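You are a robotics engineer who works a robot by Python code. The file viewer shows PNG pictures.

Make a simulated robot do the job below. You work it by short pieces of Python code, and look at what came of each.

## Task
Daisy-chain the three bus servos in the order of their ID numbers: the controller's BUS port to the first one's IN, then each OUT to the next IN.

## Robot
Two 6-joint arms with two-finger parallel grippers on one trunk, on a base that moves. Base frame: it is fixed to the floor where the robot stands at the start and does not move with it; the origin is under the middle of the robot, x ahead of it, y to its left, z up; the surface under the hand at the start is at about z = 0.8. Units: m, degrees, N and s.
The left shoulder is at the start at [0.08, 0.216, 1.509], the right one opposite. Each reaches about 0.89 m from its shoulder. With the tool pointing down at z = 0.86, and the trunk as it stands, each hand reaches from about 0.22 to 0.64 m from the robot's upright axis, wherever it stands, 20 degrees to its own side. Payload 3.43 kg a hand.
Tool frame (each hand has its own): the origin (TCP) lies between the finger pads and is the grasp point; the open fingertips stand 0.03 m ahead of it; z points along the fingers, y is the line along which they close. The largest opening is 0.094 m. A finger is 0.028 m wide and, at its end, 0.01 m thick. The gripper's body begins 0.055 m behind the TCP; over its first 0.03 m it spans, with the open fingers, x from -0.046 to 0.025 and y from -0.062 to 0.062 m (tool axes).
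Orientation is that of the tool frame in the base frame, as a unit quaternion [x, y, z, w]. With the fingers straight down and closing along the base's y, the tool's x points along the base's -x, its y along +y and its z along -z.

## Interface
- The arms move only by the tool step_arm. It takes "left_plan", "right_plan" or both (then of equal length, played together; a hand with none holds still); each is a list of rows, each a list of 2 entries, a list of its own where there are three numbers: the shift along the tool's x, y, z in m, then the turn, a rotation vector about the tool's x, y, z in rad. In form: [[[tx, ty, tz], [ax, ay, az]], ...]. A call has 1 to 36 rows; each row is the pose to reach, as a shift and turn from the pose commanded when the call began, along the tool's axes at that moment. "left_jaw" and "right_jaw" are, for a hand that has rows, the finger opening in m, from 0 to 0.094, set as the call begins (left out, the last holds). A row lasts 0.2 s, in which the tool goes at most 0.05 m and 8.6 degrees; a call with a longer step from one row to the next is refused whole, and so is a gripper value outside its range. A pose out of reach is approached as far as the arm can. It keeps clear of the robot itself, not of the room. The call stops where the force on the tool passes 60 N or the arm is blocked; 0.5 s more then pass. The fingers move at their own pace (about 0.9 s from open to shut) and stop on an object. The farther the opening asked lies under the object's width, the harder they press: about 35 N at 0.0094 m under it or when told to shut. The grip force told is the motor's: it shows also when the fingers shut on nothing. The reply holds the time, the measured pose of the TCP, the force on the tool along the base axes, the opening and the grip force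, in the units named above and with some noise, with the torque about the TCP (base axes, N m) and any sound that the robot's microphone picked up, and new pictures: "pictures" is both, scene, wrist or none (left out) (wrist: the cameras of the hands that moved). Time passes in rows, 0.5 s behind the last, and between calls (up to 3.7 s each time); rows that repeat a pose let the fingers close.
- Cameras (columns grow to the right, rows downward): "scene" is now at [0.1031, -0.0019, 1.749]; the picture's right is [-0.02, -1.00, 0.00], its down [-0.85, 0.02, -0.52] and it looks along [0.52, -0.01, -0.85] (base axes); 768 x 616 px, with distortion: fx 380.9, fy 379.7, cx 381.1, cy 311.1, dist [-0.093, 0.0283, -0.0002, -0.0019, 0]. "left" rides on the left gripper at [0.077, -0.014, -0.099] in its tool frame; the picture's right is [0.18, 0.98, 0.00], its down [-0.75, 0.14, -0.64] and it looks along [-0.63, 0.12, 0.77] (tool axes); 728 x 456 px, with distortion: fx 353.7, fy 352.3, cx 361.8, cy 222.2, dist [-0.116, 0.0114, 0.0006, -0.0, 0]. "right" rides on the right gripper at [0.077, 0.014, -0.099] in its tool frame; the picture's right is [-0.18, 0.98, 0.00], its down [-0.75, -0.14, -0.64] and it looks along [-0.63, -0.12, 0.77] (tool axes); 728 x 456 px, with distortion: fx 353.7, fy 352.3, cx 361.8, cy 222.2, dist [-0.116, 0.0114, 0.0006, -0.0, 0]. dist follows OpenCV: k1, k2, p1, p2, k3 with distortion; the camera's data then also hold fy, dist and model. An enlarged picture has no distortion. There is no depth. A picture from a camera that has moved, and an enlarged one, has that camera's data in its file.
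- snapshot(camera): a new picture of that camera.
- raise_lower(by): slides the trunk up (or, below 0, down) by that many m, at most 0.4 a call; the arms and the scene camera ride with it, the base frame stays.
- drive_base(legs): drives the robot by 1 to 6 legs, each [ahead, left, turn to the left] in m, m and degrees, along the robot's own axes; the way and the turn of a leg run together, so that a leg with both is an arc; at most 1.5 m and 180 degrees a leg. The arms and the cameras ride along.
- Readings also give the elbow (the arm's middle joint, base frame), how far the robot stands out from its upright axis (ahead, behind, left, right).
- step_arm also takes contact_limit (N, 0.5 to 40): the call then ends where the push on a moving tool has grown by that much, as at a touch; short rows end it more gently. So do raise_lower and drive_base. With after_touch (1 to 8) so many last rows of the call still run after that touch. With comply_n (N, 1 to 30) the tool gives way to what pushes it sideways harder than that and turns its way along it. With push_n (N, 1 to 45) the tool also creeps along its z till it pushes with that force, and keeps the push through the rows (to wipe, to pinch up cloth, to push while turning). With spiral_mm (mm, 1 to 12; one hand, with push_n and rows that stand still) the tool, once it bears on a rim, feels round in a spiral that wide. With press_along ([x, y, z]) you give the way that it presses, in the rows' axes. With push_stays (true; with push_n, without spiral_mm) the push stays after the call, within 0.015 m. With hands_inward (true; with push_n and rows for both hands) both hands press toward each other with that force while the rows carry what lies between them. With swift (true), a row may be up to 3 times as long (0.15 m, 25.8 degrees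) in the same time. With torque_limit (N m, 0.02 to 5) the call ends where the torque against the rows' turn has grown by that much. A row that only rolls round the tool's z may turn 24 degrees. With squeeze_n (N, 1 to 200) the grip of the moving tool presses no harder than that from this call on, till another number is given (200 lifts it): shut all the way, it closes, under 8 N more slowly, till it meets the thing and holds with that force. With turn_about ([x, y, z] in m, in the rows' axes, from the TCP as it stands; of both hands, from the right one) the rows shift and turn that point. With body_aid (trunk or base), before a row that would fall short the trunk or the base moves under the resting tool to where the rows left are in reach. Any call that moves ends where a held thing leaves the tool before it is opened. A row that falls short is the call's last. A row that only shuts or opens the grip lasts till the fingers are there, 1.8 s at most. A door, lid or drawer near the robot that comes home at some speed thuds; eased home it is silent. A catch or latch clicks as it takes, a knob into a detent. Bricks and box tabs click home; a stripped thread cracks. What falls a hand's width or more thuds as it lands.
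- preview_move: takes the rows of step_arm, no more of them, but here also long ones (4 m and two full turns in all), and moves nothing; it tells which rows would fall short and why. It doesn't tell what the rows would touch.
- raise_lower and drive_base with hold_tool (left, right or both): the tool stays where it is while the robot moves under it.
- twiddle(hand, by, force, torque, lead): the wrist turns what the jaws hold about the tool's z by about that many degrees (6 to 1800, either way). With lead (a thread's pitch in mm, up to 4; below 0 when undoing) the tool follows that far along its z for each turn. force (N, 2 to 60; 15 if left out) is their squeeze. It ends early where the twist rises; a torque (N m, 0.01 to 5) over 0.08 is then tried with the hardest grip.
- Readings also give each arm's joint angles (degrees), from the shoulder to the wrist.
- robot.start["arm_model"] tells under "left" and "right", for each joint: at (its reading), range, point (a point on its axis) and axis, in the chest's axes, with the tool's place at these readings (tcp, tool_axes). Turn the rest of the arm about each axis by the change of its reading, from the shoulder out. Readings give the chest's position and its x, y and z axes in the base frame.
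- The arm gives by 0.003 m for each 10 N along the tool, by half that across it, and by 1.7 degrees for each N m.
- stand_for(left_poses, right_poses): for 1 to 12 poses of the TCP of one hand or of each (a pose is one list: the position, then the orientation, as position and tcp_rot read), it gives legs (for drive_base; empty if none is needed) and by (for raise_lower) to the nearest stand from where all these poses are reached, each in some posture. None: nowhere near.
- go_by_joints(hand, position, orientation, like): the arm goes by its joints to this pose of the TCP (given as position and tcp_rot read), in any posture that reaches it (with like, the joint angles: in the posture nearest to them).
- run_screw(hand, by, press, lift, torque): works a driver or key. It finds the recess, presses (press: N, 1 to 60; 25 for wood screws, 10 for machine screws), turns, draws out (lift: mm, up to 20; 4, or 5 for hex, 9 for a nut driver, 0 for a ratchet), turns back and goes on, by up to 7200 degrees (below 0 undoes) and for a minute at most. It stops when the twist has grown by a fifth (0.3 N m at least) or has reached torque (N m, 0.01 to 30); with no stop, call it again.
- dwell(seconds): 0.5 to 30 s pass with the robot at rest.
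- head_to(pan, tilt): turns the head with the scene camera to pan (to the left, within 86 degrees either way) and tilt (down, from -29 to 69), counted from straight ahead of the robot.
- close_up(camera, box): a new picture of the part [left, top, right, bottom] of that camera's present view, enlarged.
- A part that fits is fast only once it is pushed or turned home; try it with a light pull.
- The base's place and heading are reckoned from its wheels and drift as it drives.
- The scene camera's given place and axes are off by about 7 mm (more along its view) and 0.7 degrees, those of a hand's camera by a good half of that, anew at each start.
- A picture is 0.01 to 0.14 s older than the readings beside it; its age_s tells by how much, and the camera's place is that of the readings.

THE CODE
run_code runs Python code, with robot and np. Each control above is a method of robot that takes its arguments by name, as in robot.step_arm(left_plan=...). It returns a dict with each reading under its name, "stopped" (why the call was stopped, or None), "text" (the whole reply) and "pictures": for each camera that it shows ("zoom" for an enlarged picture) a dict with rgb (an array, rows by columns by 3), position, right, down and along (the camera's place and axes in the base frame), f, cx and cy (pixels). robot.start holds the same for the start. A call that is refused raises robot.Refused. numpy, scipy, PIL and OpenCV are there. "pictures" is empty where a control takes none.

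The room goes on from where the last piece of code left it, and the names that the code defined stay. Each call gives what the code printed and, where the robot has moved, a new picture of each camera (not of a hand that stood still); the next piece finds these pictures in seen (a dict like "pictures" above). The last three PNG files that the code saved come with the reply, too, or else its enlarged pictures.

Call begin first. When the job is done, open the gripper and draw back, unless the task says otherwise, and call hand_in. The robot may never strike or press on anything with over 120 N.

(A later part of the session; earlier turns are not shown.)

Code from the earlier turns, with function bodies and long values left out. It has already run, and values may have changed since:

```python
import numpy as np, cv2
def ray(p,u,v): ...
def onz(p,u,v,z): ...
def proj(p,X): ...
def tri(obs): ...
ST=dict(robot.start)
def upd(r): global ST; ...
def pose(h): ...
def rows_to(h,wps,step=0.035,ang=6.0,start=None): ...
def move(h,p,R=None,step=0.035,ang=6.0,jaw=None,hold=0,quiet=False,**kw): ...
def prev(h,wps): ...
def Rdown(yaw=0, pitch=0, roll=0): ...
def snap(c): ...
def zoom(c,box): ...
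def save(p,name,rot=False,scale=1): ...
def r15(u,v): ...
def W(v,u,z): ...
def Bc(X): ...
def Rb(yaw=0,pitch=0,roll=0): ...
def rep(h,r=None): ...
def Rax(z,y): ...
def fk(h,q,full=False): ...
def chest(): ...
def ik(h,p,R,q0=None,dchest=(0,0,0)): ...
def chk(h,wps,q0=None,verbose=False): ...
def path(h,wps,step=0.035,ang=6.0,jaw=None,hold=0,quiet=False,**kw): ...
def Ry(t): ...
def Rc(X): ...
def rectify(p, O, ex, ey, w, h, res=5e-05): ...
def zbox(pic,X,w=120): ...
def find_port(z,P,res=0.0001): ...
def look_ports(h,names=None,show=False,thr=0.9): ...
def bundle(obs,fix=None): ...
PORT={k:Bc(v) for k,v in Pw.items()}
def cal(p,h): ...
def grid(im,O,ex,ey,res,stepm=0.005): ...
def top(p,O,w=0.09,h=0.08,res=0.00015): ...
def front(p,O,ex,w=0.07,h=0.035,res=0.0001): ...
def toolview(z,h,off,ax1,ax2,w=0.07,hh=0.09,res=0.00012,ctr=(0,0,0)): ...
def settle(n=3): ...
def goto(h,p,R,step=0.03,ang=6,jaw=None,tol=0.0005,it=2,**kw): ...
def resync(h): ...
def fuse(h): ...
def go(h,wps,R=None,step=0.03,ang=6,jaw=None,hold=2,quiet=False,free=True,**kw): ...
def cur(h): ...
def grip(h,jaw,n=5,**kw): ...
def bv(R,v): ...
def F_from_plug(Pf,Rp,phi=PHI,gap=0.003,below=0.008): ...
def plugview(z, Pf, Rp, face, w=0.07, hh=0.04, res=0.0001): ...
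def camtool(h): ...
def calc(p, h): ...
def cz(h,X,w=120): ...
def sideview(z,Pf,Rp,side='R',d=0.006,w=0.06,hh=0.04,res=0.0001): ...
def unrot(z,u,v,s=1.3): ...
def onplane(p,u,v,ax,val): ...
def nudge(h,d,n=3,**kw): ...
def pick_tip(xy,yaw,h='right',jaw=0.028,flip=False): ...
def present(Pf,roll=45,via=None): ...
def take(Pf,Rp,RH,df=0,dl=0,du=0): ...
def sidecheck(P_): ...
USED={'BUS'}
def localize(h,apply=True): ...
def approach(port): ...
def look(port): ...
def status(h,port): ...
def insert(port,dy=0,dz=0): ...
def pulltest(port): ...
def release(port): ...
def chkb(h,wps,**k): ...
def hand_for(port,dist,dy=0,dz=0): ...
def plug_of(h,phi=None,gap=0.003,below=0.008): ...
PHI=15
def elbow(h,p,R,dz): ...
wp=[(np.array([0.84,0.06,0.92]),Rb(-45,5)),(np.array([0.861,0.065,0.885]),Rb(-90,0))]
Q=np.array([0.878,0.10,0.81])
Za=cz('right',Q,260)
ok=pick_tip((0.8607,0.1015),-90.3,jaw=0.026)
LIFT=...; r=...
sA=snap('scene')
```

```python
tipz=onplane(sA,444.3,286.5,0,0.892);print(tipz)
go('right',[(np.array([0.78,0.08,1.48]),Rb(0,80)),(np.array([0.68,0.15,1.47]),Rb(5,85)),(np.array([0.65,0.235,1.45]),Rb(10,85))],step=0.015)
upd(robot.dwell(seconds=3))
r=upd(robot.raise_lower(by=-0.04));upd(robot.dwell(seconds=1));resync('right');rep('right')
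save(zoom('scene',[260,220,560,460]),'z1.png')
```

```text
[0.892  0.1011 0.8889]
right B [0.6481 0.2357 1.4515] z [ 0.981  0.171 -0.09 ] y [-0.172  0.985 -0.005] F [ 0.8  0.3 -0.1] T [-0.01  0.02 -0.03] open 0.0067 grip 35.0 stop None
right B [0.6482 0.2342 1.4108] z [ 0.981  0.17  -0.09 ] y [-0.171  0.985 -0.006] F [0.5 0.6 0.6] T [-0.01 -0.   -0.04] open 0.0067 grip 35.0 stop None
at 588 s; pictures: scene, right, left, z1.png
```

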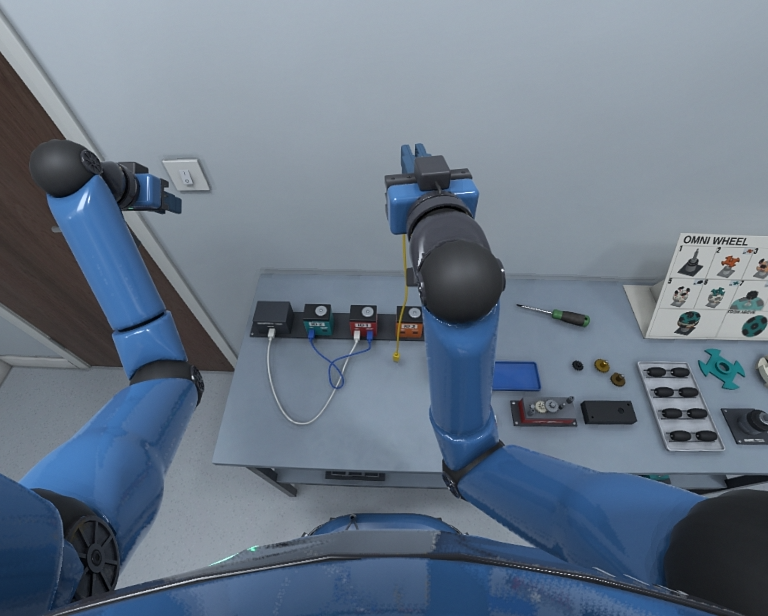

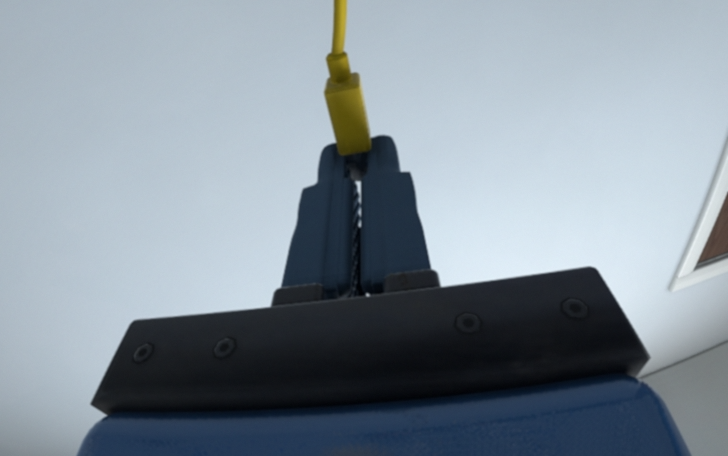

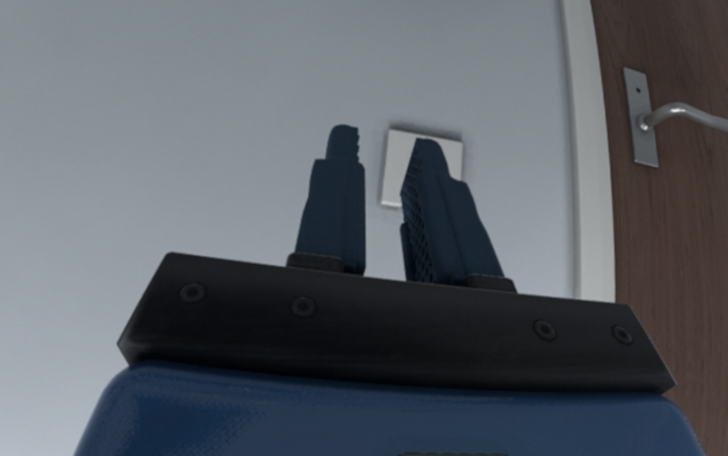

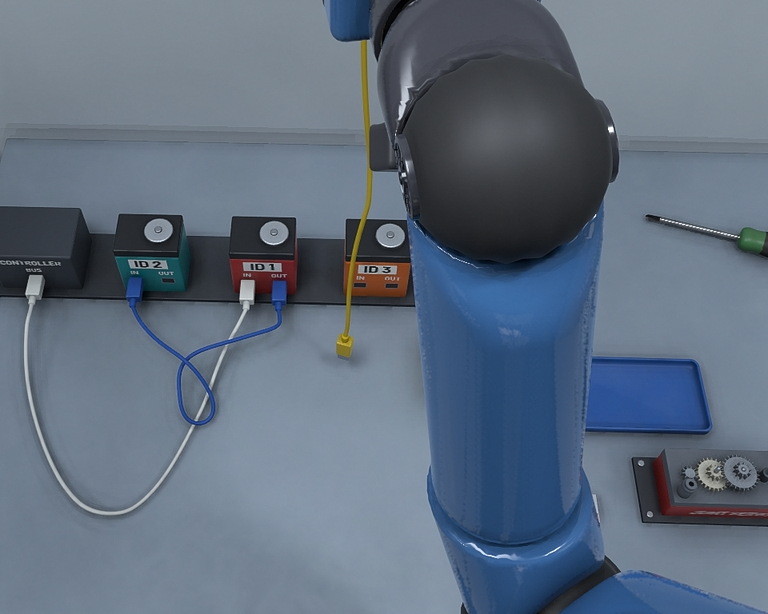

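```python
r=upd(robot.raise_lower(by=-0.018));upd(robot.dwell(seconds=0.5));resync('right');resync('left')
LAY=[(np.array([0.625,0.235,1.365]),Rb(12,80)),(np.array([0.595,0.24,1.30]),Rb(15,70)),(np.array([0.54,0.26,1.13]),Rb(15,42)),(np.array([0.50,0.29,1.0]),Rb(5,18))]
chkb('right',LAY)
go('right',LAY[:2],step=0.008)
save(zoom('scene',[260,220,560,460]),'z1.png')
go('right',LAY[2:],step=0.015)
r=upd(robot.raise_lower(by=-0.048));upd(robot.dwell(seconds=0.5));resync('right');resync('left');print(ST['chest position'])
go('left',[(np.array([0.68,0.62,1.08]),Rb(0,30)),(np.array([0.62,0.56,1.0]),Rb(0,20,-15))])
Pf=np.array([0.63,0.37,0.93])
RH,Rp=present(Pf,via=[(np.array([0.58,0.32,0.95]),Rb(0,5,15))])
```

```text
worst 0.054 at 4 of 16 end [ -45.   -0.    0.  119.  -12. -105.   37.]
  !! off track right [ 0.0329 -0.0036  0.0674] 11.16038698606979
t: 590.6
left_position: [0.9356, 0.3896, 1.2411]
left_tcp_rot: [0.157, 0.932, -0.058, 0.321]
left_ft_force: [-0.3, -1.0, 0.1]
left_ft_torque: [-0.04, -0.01, 0.0]
left_opening: 0.0217
left_gripper_forc
right B [0.6279 0.2364 1.3674] z [ 0.966  0.204 -0.161] y [-0.206  0.979  0.005] F [0.1 0.3 0.2] T [0.   0.02 0.03] open 0.0067 grip 34.9 stop None
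right B [0.5018 0.2866 0.9992] z [ 0.309  0.026 -0.951] y [-0.084  0.996  0.   ] F [-0.6  0.1  0. ] T [-0.01  0.01  0.01] open 0.0067 grip 35.1 stop None
[0.2036, 0.1998, 1.3921]
left B [0.6199 0.5613 1.0004] z [ 0.339 -0.244 -0.909] y [-0.002  0.966 -0.26 ] F [-0.3 -0.7  0. ] T [ 0.01 -0.01  0.02] open 0.0217 grip 0.1 stop None
right B [0.6451 0.3543 0.9473] z [ 0.002  0.702 -0.712] y [0.    0.712 0.702] F [-0.3  0.1 -0.5] T [-0.01 -0.   -0.01] open 0.0067 grip 34.9 stop None
left B [0.5955 0.4064 0.9697] z [ 0.26  -0.679 -0.686] y [ 0.006  0.712 -0.702] F [0.3 0.6 0.5] T [ 0.03  0.01 -0.01] open 0.0401 grip 0.1 stop None
at 607 s; pictures: scene, right, left, z1.png, a.png
```

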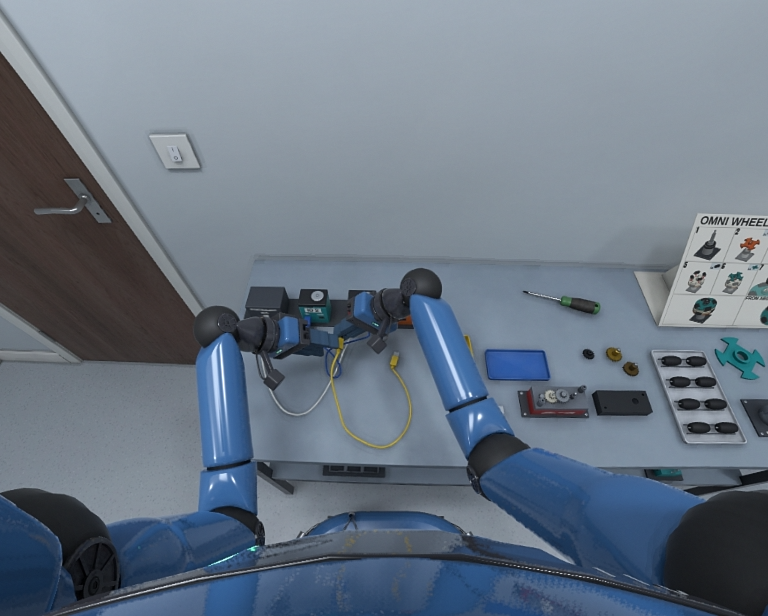

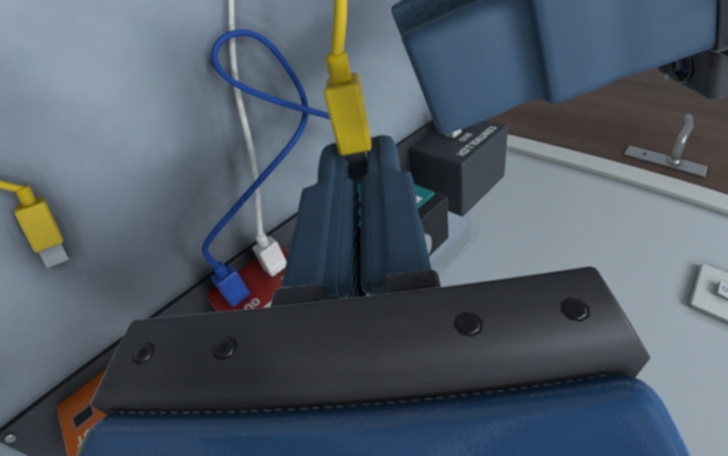

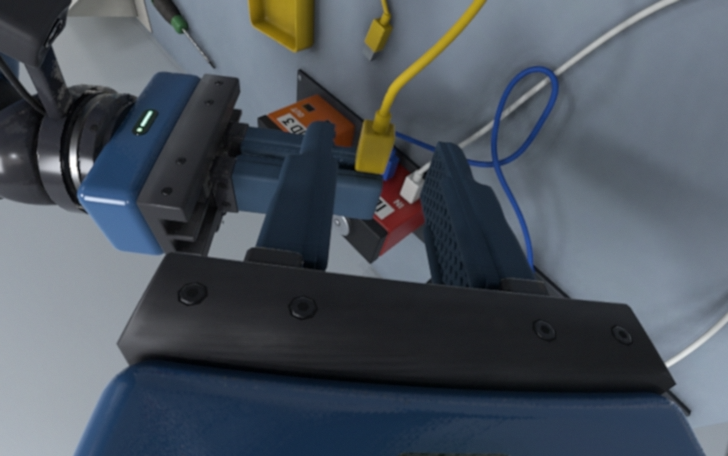

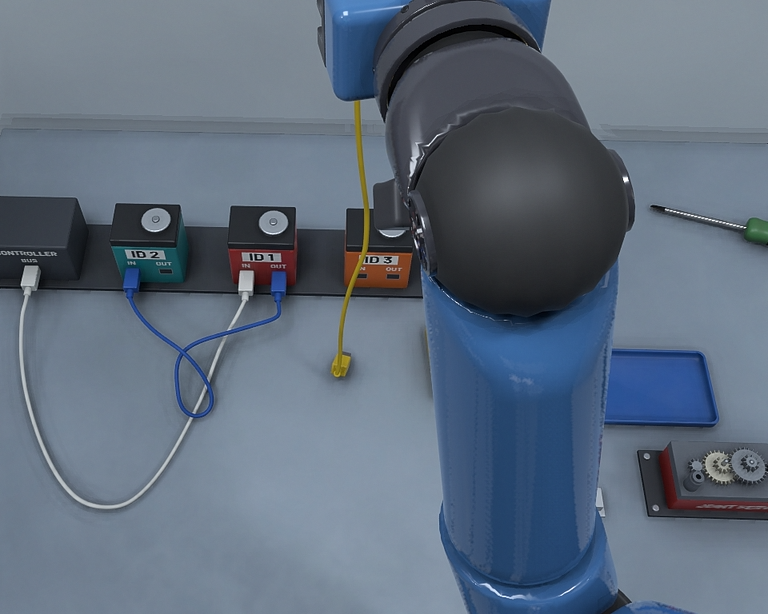

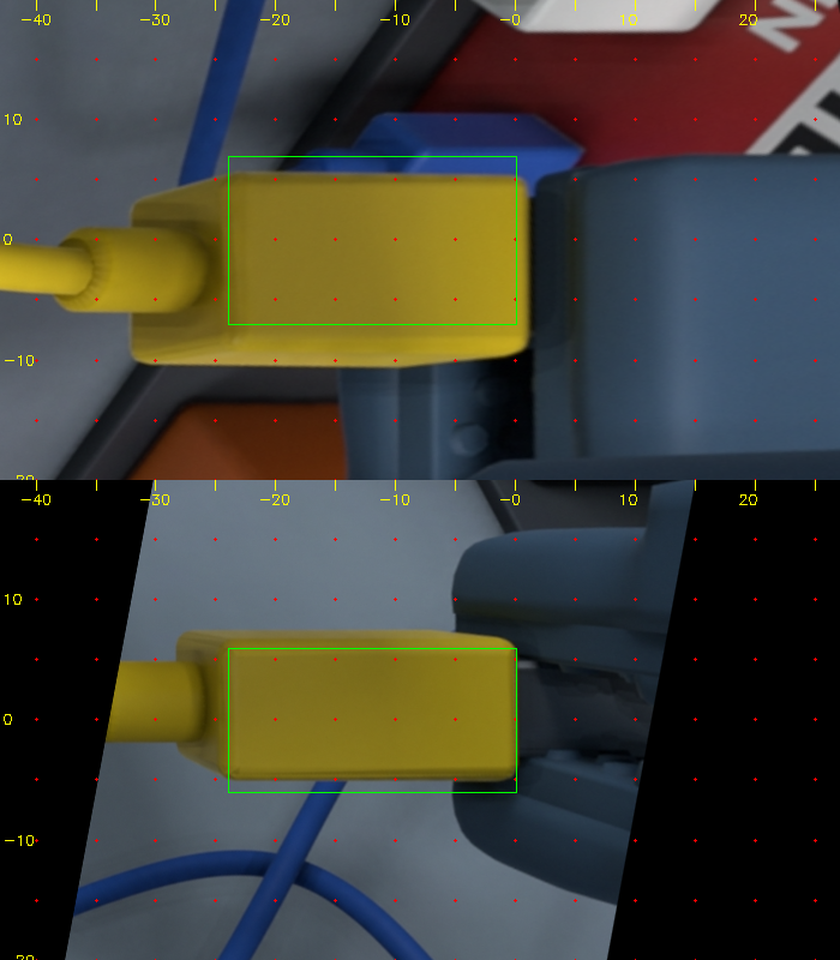

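```python
if take(Pf,Rp,RH,0.0005,-0.0015,0.003): sidecheck(np.array([0.63,0.42,0.93]))
```

```text
left B [0.606  0.3847 0.9441] z [ 0.254 -0.684 -0.684] y [-0.002  0.707 -0.707] F [ 0.6  0.8 -0.1] T [0.   0.   0.01] open 0.0401 grip 0.2 stop None
left B [0.6058 0.3848 0.9438] z [ 0.259 -0.684 -0.682] y [-0.008  0.705 -0.709] F [ 0.  -0.4 -0.1] T [-0.    0.01  0.  ] open 0.0188 grip 0.2 stop None
left B [0.6062 0.3841 0.9463] z [ 0.257 -0.684 -0.682] y [-0.004  0.705 -0.709] F [-0.7 -1.8  1.2] T [-0.06 -0.04 -0.04] open 0.0139 grip 34.6 stop None
right B [0.6454 0.3546 0.9469] z [ 0.002  0.702 -0.712] y [0.    0.712 0.702] F [ 0.4  0.7 -0.4] T [0.02 0.02 0.03] open 0.0067 grip 35.1 stop None
right B [0.6456 0.3532 0.9473] z [ 0.002  0.702 -0.712] y [0.    0.712 0.702] F [ 0.6  0.4 -0.2] T [ 0.01  0.   -0.01] open 0.0298 grip 0.1 stop None
at 620 s; pictures: scene, right, left, a.png
```

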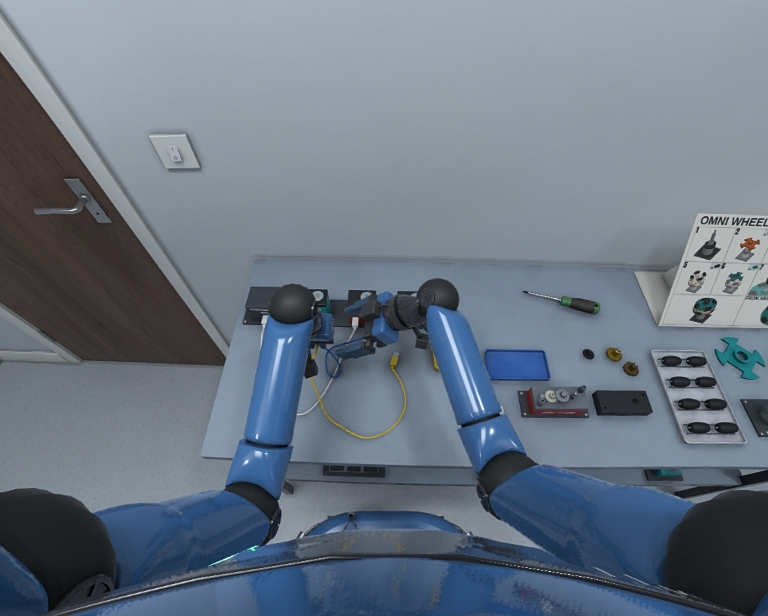

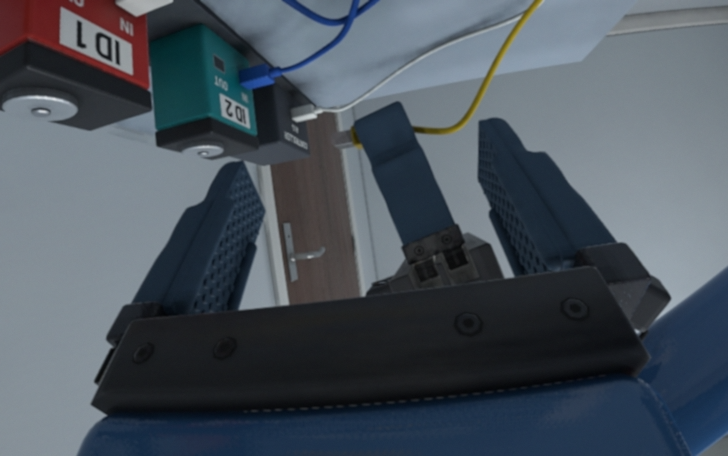

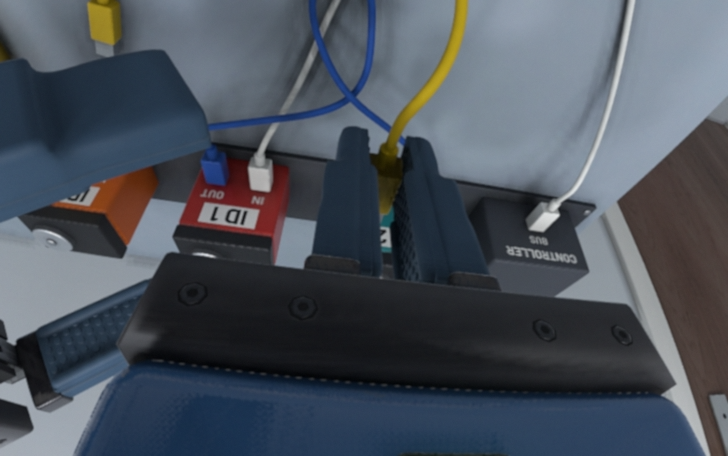

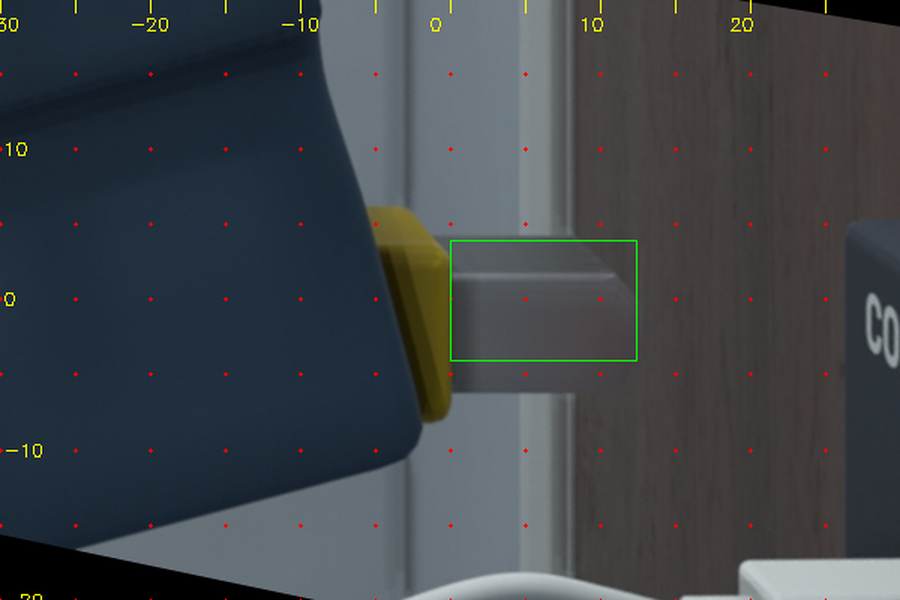

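```python
OFF={'gap':0.003,'below':0.0057}
go('right',np.array([0.64,0.20,0.96]),Rb(70,35),quiet=True)
go('left',np.array([0.69,0.36,0.895]),Rb(0,PHI));localize('left')
port='2OUT'
P_,R_=hand_for(port,0.013+0.006)
go('left',[(P_+[-0.003,0,0.04],R_),(P_,R_)],step=0.008)
Rv=Rb(70,35);Pv=np.array([0.685,PORT[port][1]-0.125,0.90])
go('right',Pv,Rv)
Z2=look(port)
```

```text
left B [0.6884 0.3589 0.8949] z [ 0.262 -0.002 -0.965] y [ 0.005  1.    -0.001] F [0.2 0.2 0.5] T [ 0.01  0.03 -0.04] open 0.0138 grip 35.4 stop None
left  2OUT:0.97[ 0.  -0.6  1.1] 3IN:0.96[0.  0.5 0.4] 3OUT:0.97[0.  0.5 0.2] -> true minus cmd [-0.71  0.02  0.08] 3
left B [0.706  0.4343 0.8496] z [ 0.259 -0.    -0.966] y [0.004 1.    0.001] F [-0.9  0.4  0.4] T [-0.01 -0.01  0.03] open 0.0138 grip 34.5 stop None
right B [0.6831 0.3114 0.9006] z [ 0.198  0.535 -0.821] y [-0.939  0.343 -0.003] F [-0.1  0.1  0.6] T [ 0.01  0.03 -0.01] open 0.0943 grip 0.1 stop None
port seen at [ 0.   1.4 -1.1] 0.8489978313446045
at 628 s; pictures: scene, right, left, z2.png, a.png
```

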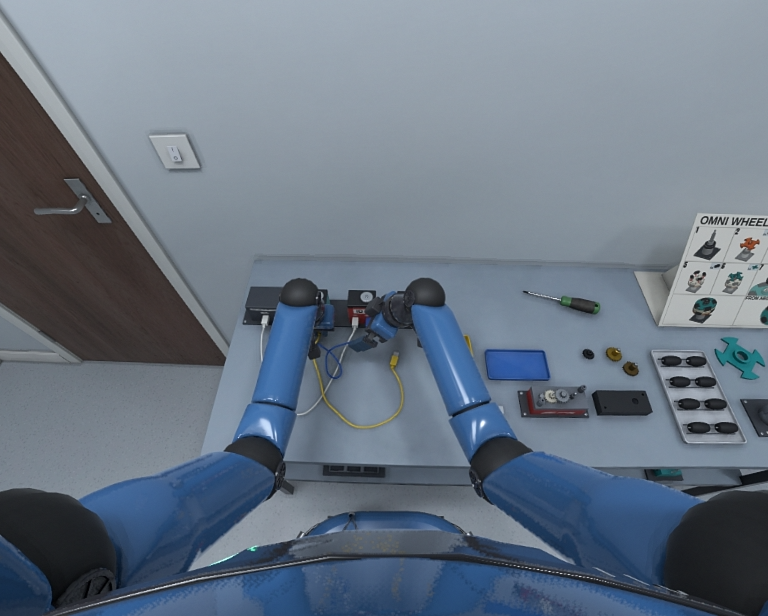

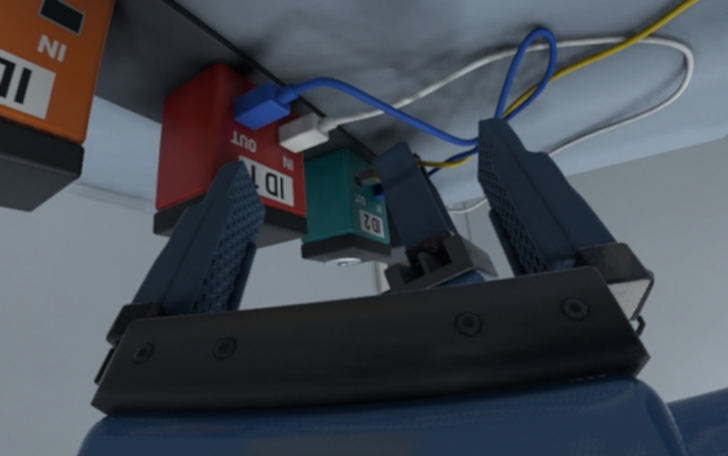

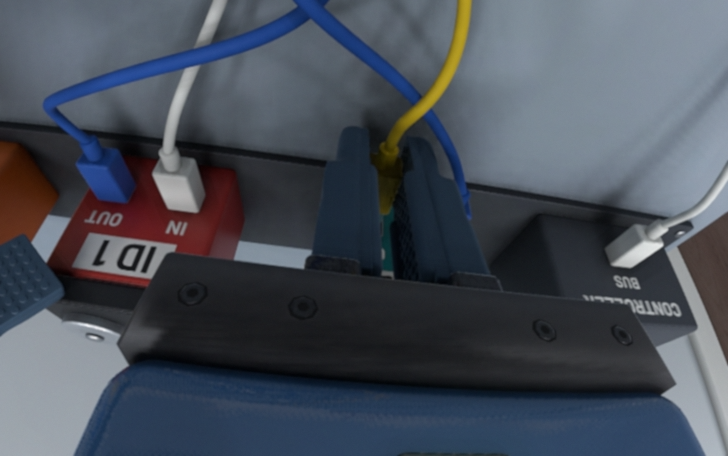

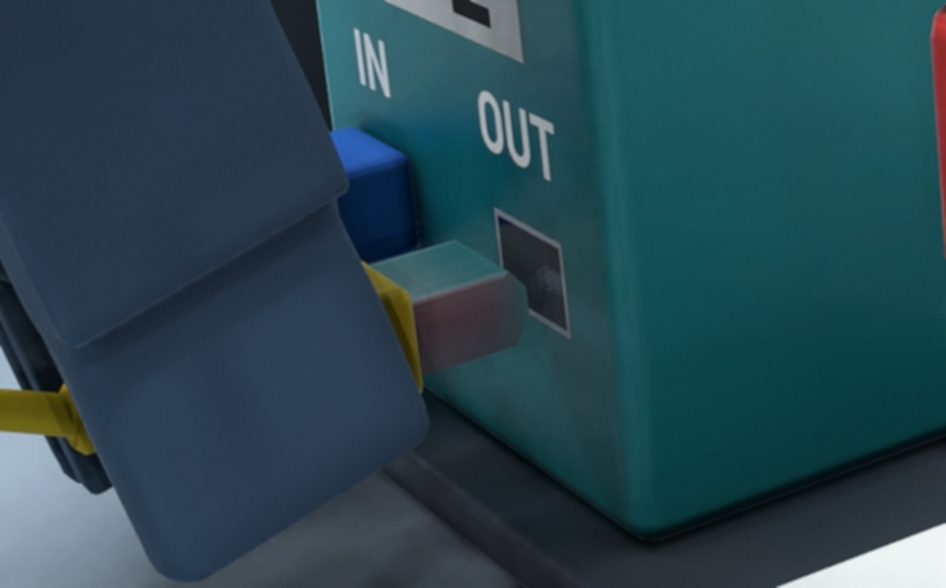

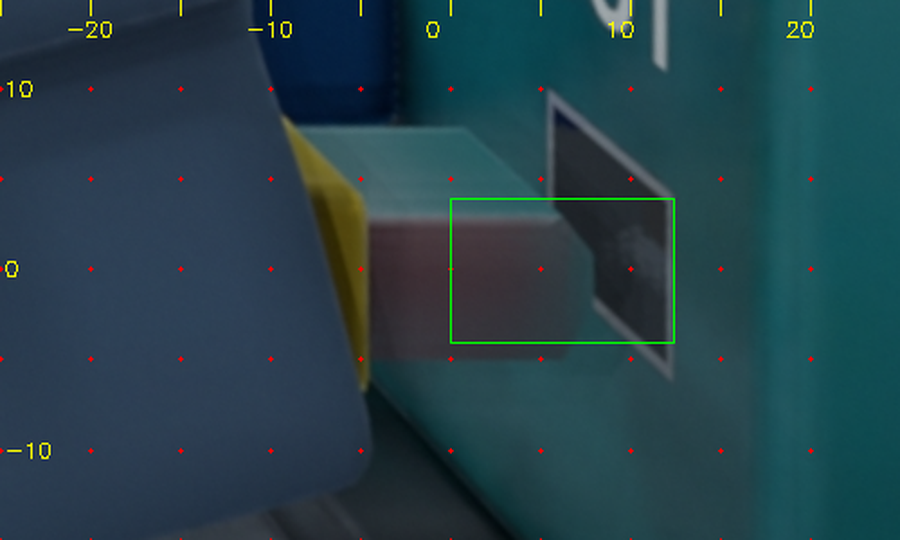

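```python
ok=insert('2OUT',0.0006,0.0003)
if ok: pulltest('2OUT');release('2OUT')
else: look('2OUT')
```

```text
cmd [-13.    0.6   0.3] meas [-12.1   0.7   0.8] F [ 0.3 -0.1 -0.9] T [-0.    0.01  0.04] []
cmd [-11.5   0.6   0.3] meas [-10.7   1.1  -0.2] F [-1.6 -2.  -0.1] T [-0.    0.07 -0.02] []
cmd [-10.    0.6   0.3] meas [-10.4   1.1   0. ] F [-2.3 -2.4 -0.9] T [-0.05  0.09 -0.11] []
cmd [-8.5  0.6  0.3] meas [-9.3  1.   0.3] F [-3.8 -2.6 -1.1] T [ 0.02  0.13 -0.08] []
cmd [-7.   0.6  0.3] meas [-8.7  0.9  0.3] F [-4.9 -2.3  0.1] T [-0.05  0.13 -0.09] []
cmd [-5.5  0.6  0.3] meas [-6.8  0.4 -0.3] F [-4.5 -2.  -0.5] T [-0.06  0.05 -0.07] []
cmd [-4.   0.6  0.3] meas [-6.5  0.3 -0.3] F [-5.5 -2.7  0.6] T [-0.05  0.06 -0.09] []
cmd [-2.5  0.6  0.3] meas [-5.4  0.9 -0.2] F [-6.  -2.8 -0.3] T [-0.07  0.13 -0.09] []
cmd [-1.   0.6  0.3] meas [-4.9  1.  -0.2] F [-7.6 -2.5 -0.5] T [-0.06  0.14 -0.09] []
cmd [0.5 0.6 0.3] meas [-3.3  0.7  0.9] F [-9.4 -2.7  0.8] T [-0.03  0.18 -0.1 ] []
cmd [2.  0.6 0.3] meas [-2.2  0.8  0. ] F [-7.5 -2.7 -1. ] T [-0.06  0.16 -0.05] []
cmd [3.5 0.6 0.3] meas [-0.6 -0.   0.5] F [-8.3 -2.8  0.3] T [-0.03  0.2  -0.09] ['heard: snap']
cmd [5.  0.6 0.3] meas [-0.1 -0.   0.6] F [-11.3  -2.1   0.2] T [-0.07  0.22 -0.06] []
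cmd [6.5 0.6 0.3] meas [-0.1 -0.   0.6] F [-12.9  -2.1   0.2] T [-0.05  0.21 -0.07] []
cmd [8.  0.6 0.3] meas [0.9 1.9 1.5] F [-16.7  -2.2   2.3] T [-0.08  0.22 -0.07] []
snapped True
cmd [2.  0.6 0.3] meas [1.  1.9 1.5] F [-2.7 -1.8  0.7] T [-0.02  0.05 -0.04] []
cmd [1.  0.6 0.3] meas [0.9 1.9 1.4] F [-0.2 -1.9  0.2] T [-0.06  0.01 -0.1 ] []
cmd [0.  0.6 0.3] meas [0.9 1.9 1.4] F [ 1.8 -2.1  0.7] T [-0.08  0.04 -0.06] []
cmd [2.  0.6 0.3] meas [0.9 1.9 1.5] F [-2.3 -2.2  0.6] T [-0.07  0.02 -0.07] []
cmd [4.  0.6 0.3] meas [0.9 1.8 1.5] F [-7.8 -1.5 -0.5] T [-0.1   0.11 -0.09] []
cmd [6.  0.6 0.3] meas [0.9 1.9 1.5] F [-13.1  -2.6   1.5] T [-0.06  0.14 -0.07] []
cmd [3.  0.6 0.3] meas [0.9 1.9 1.5] F [-6.7 -2.1  0.9] T [-0.06  0.15 -0.13] []
left B [0.7221 0.436  0.8524] z [ 0.254 -0.    -0.967] y [-0.004  1.    -0.001] F [ 0.5 -0.  -1. ] T [-0.   -0.02  0.05] open 0.0216 grip 0.0 stop None
left B [0.6972 0.4381 0.9428] z [ 0.254 -0.    -0.967] y [-0.004  1.    -0.001] F [-0.2  0.6  0.2] T [0.   0.02 0.02] open 0.0216 grip 0.0 stop None
at 655 s; pictures: scene, left, z2.png
```

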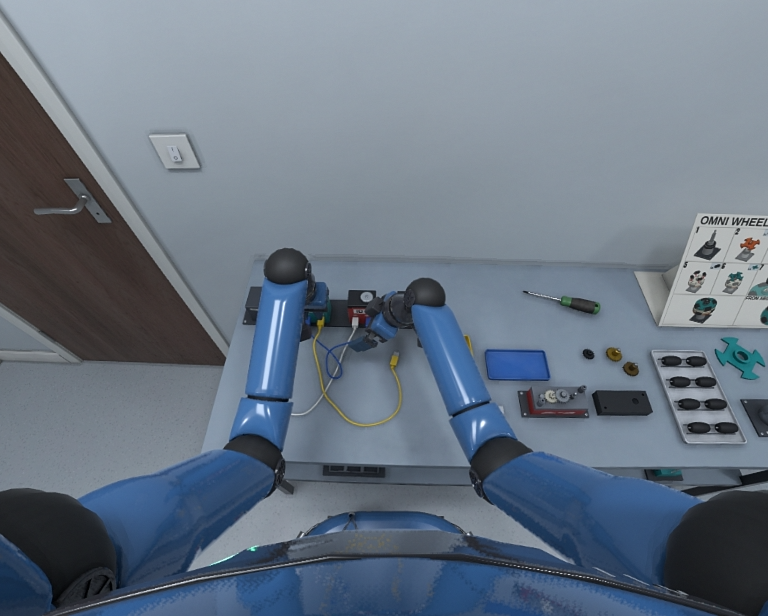

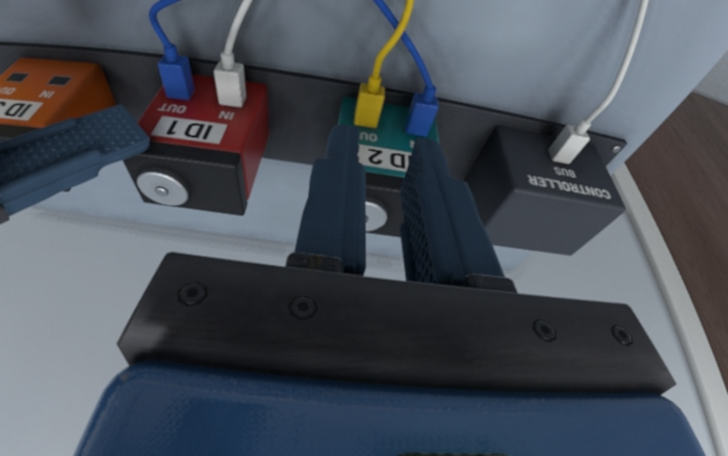

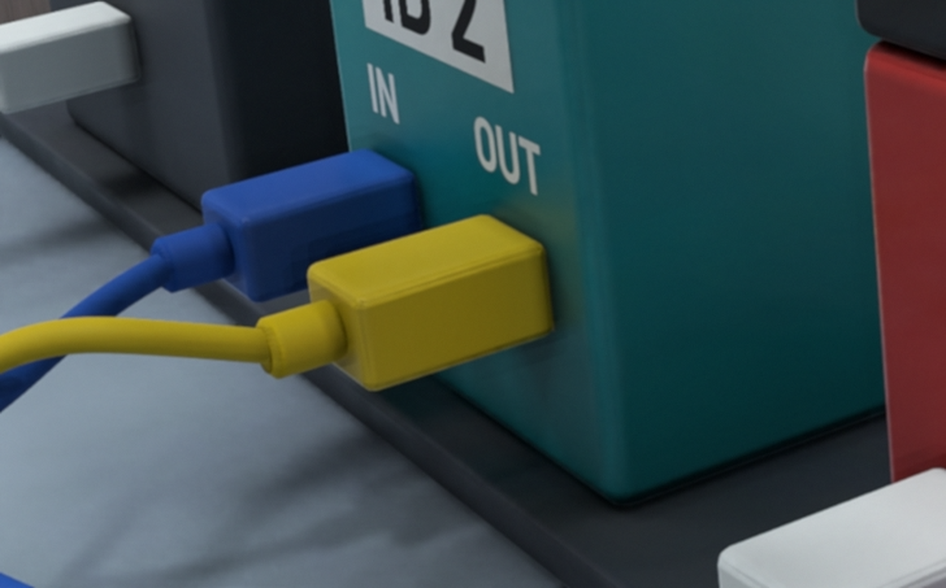

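```python
USED.add('2OUT')
go('right',[(np.array([0.66,0.22,0.97]),Rb(60,30)),(np.array([0.62,-0.02,0.98]),Rb(20,15))],quiet=True)
s=seen['scene'];Q=Bc(onz(s,395,358,0.81));print(Q)
go('left',[(np.array([0.68,0.30,0.94]),Rb(0,5)),(Q+[0.02,0.008,0.085],Rb(-10,0))],jaw=0.05)
localize('left')
Za=cz('left',Q,220)
save(top(Za,[Q[0],Q[1],0.812],0.08,0.08,0.0001),'a.png')
```

```text
[0.6515 0.238  0.81  ]
left B [0.6709 0.2465 0.8945] z [ 0.006  0.004 -1.   ] y [0.171 0.985 0.005] F [-0.6  0.1  0.2] T [0.   0.   0.01] open 0.0496 grip 0.0 stop None
left  3IN:0.97[ 0.  -0.   1.3] 3OUT:0.38[0.  4.8 0.6] -> true minus cmd [-0.63  0.09 -0.6 ] 1
at 661 s; pictures: scene, right, left, a.png
```

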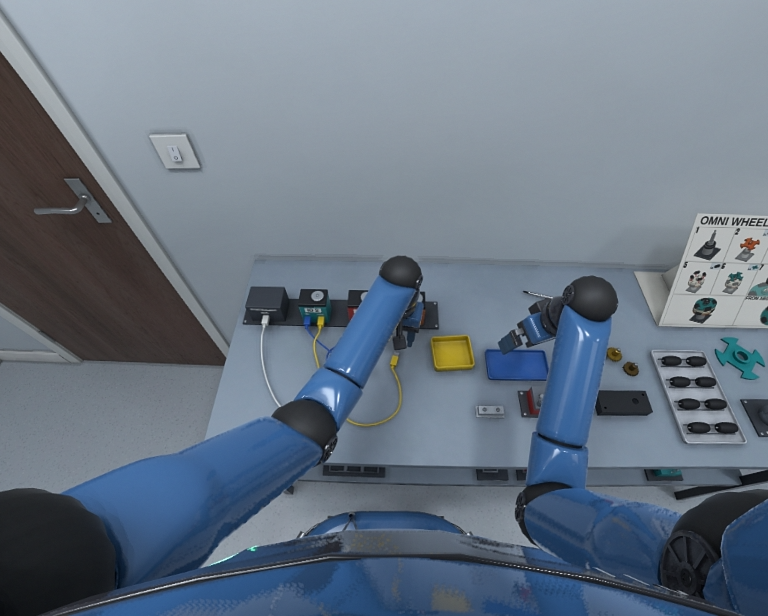

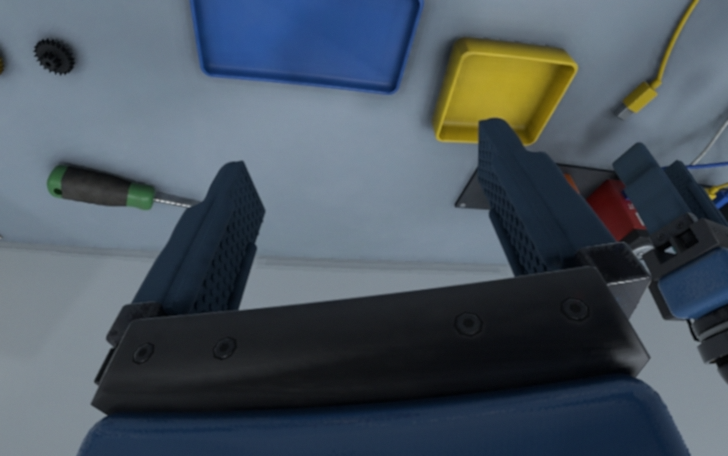

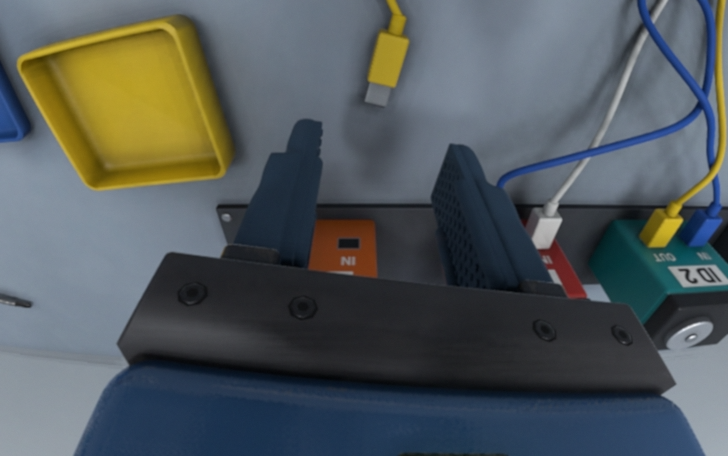

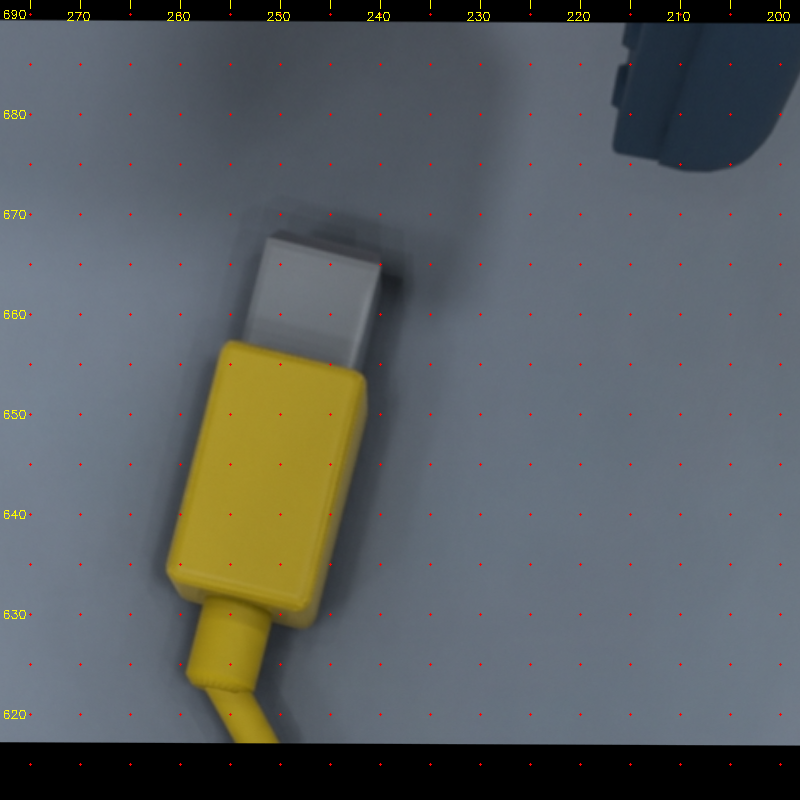

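```python
PHI=5
Pf=np.array([0.6559,0.2485,0.806]);Rp=Rb(-14,0,0)
PF,RF=F_from_plug(Pf,Rp,phi=5,gap=0.0035,below=0.0028)
go('left',PF+[0,0,0.025],RF,jaw=0.03,quiet=True);go('left',PF+[0,0,0.015],RF,quiet=True)
r=go('left',PF,RF,step=0.003,contact_limit=4)
if not r['stopped']:
    grip('left',0.019,3);grip('left',0.0,5)
    go('left',[(PF+[0,0,0.03],RF),(np.array([0.665,0.265,0.895]),Rb(0,5))],step=0.01)
    localize('left')
    Pf,Rp=plug_of('left',phi=5,gap=0.0035,below=0.0028)
    Rv=Rb(85,50);Pv=Pf+np.array([-0.015,-0.085,0.055])
    go('right',[(Pv+[-0.01,-0.1,0.04],Rb(50,30,10)),(Pv,Rv)],jaw=0.094)
    Z2=cz('right',Pf,120);save(sideview(Z2,Pf,Rp),'a.png',scale=1.5)
```

```text
left B [0.637 0.254 0.832] z [ 0.085 -0.024 -0.996] y [ 0.242  0.97  -0.003] F [-0.3 -0.2 -0.5] T [-0.   -0.02  0.01] open 0.0297 grip 0.0 stop None
left B [0.6372 0.255  0.8323] z [ 0.085 -0.024 -0.996] y [ 0.242  0.97  -0.003] F [ 0.3  0.4 -0.8] T [0.02 0.01 0.  ] open 0.0186 grip 0.0 stop None
left B [0.636  0.2549 0.8322] z [ 0.085 -0.024 -0.996] y [ 0.242  0.97  -0.003] F [-0.6  0.7 -0.1] T [-0.03  0.01 -0.02] open 0.0138 grip 35.1 stop None
left B [0.6665 0.2639 0.8965] z [ 0.087  0.002 -0.996] y [0.006 1.    0.003] F [0.8 0.4 0.3] T [-0.01  0.02  0.03] open 0.0138 grip 34.3 stop None
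left  3IN:0.97[0. 0. 0.] 3OUT:0.97[ 0.  -0.3  0. ] -> true minus cmd [ 0.48  0.01 -0.46] 2
right B [0.6729 0.1791 0.9248] z [ 0.068  0.76  -0.646] y [-0.996  0.089 -0.001] F [ 0.6  0.5 -0.2] T [-0.04  0.02  0.01] open 0.0943 grip 0.1 stop None
at 673 s; pictures: scene, right, left, a.png
```

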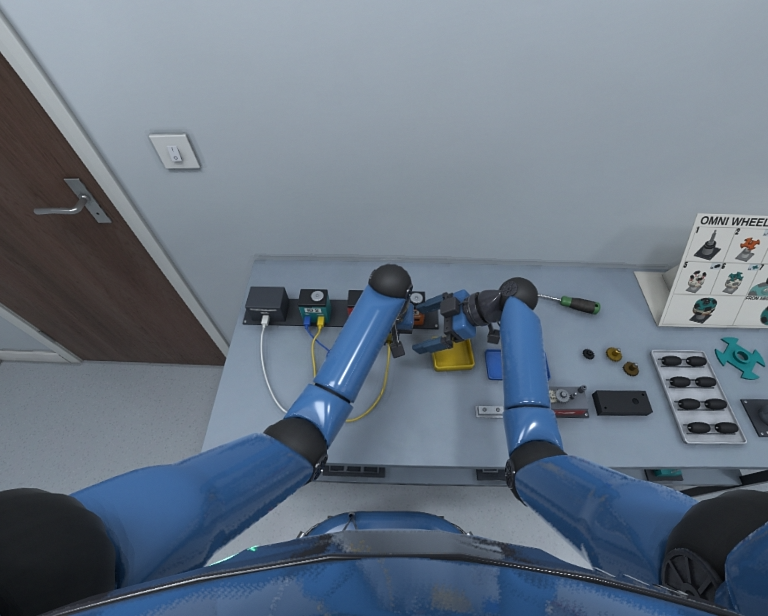

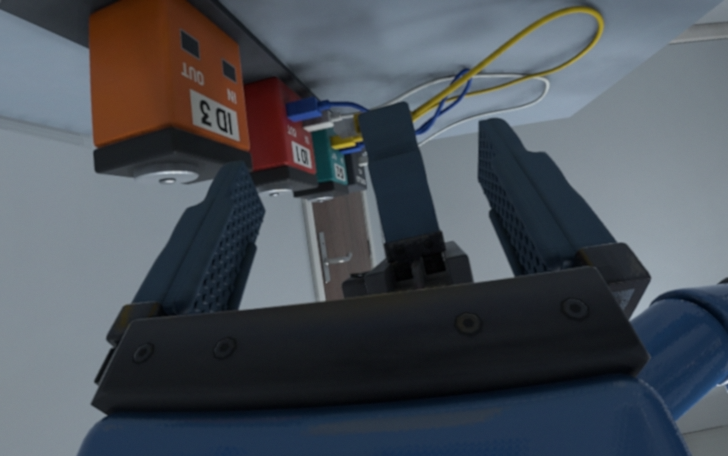

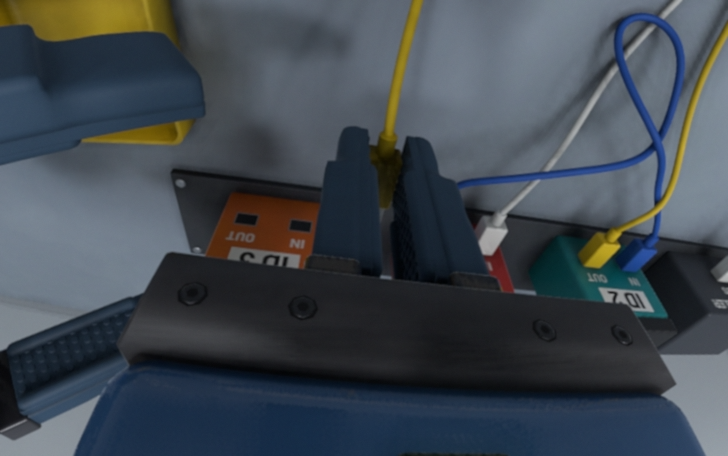

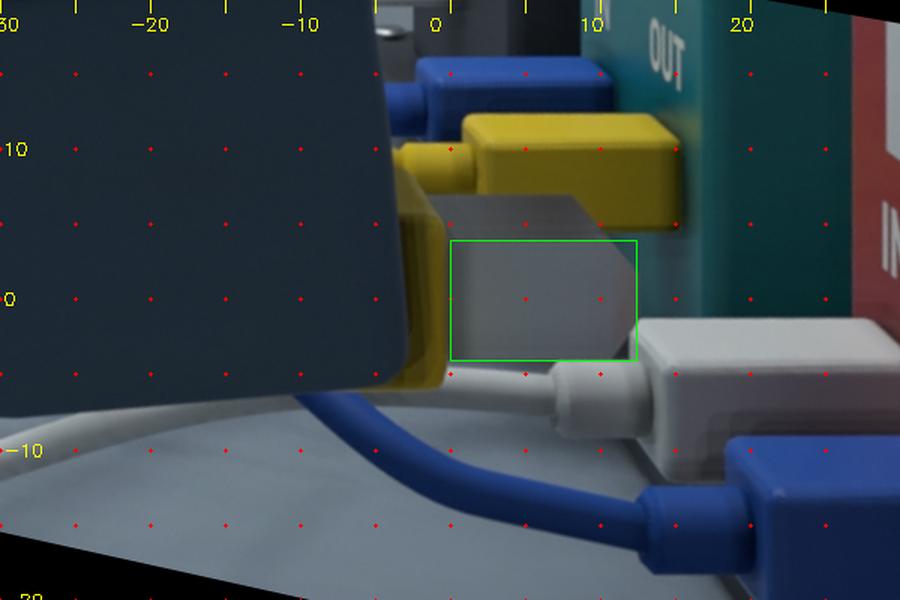

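```python
OFF={'gap':0.0032,'below':0.0028}
Z2=approach('3IN')
```

```text
left B [0.708  0.231  0.8588] z [ 0.087  0.003 -0.996] y [-0.002  1.     0.003] F [ 0.6  0.6 -0.9] T [ 0.02 -0.    0.03] open 0.0138 grip 34.8 stop None
right B [0.6867 0.1046 0.8981] z [ 0.191  0.538 -0.821] y [-0.942  0.336  0.001] F [-1.   0.4  0. ] T [ 0.02  0.02 -0.02] open 0.0943 grip 0.0 stop None
left  3IN:0.47[  0.  -10.4  -2.4] 3OUT:0.95[ 0.  -0.5 -0.1] -> true minus cmd [0.08 0.53 0.02] 1
right  3IN:0.98[ 0.  -1.2  1.6] 3OUT:0.99[ 0.  -1.2  1.4] -> true minus cmd [-0.51  0.19 -1.03] 2
left B [0.7075 0.2296 0.8579] z [ 0.087  0.003 -0.996] y [-0.002  1.     0.003] F [0.7 0.2 0.2] T [-0.01  0.01  0.01] open 0.0138 grip 35.2 stop None
port seen at [ 0.   1.  -0.6] 0.9775344133377075
at 678 s; pictures: scene, right, left, z2.png, a.png
```

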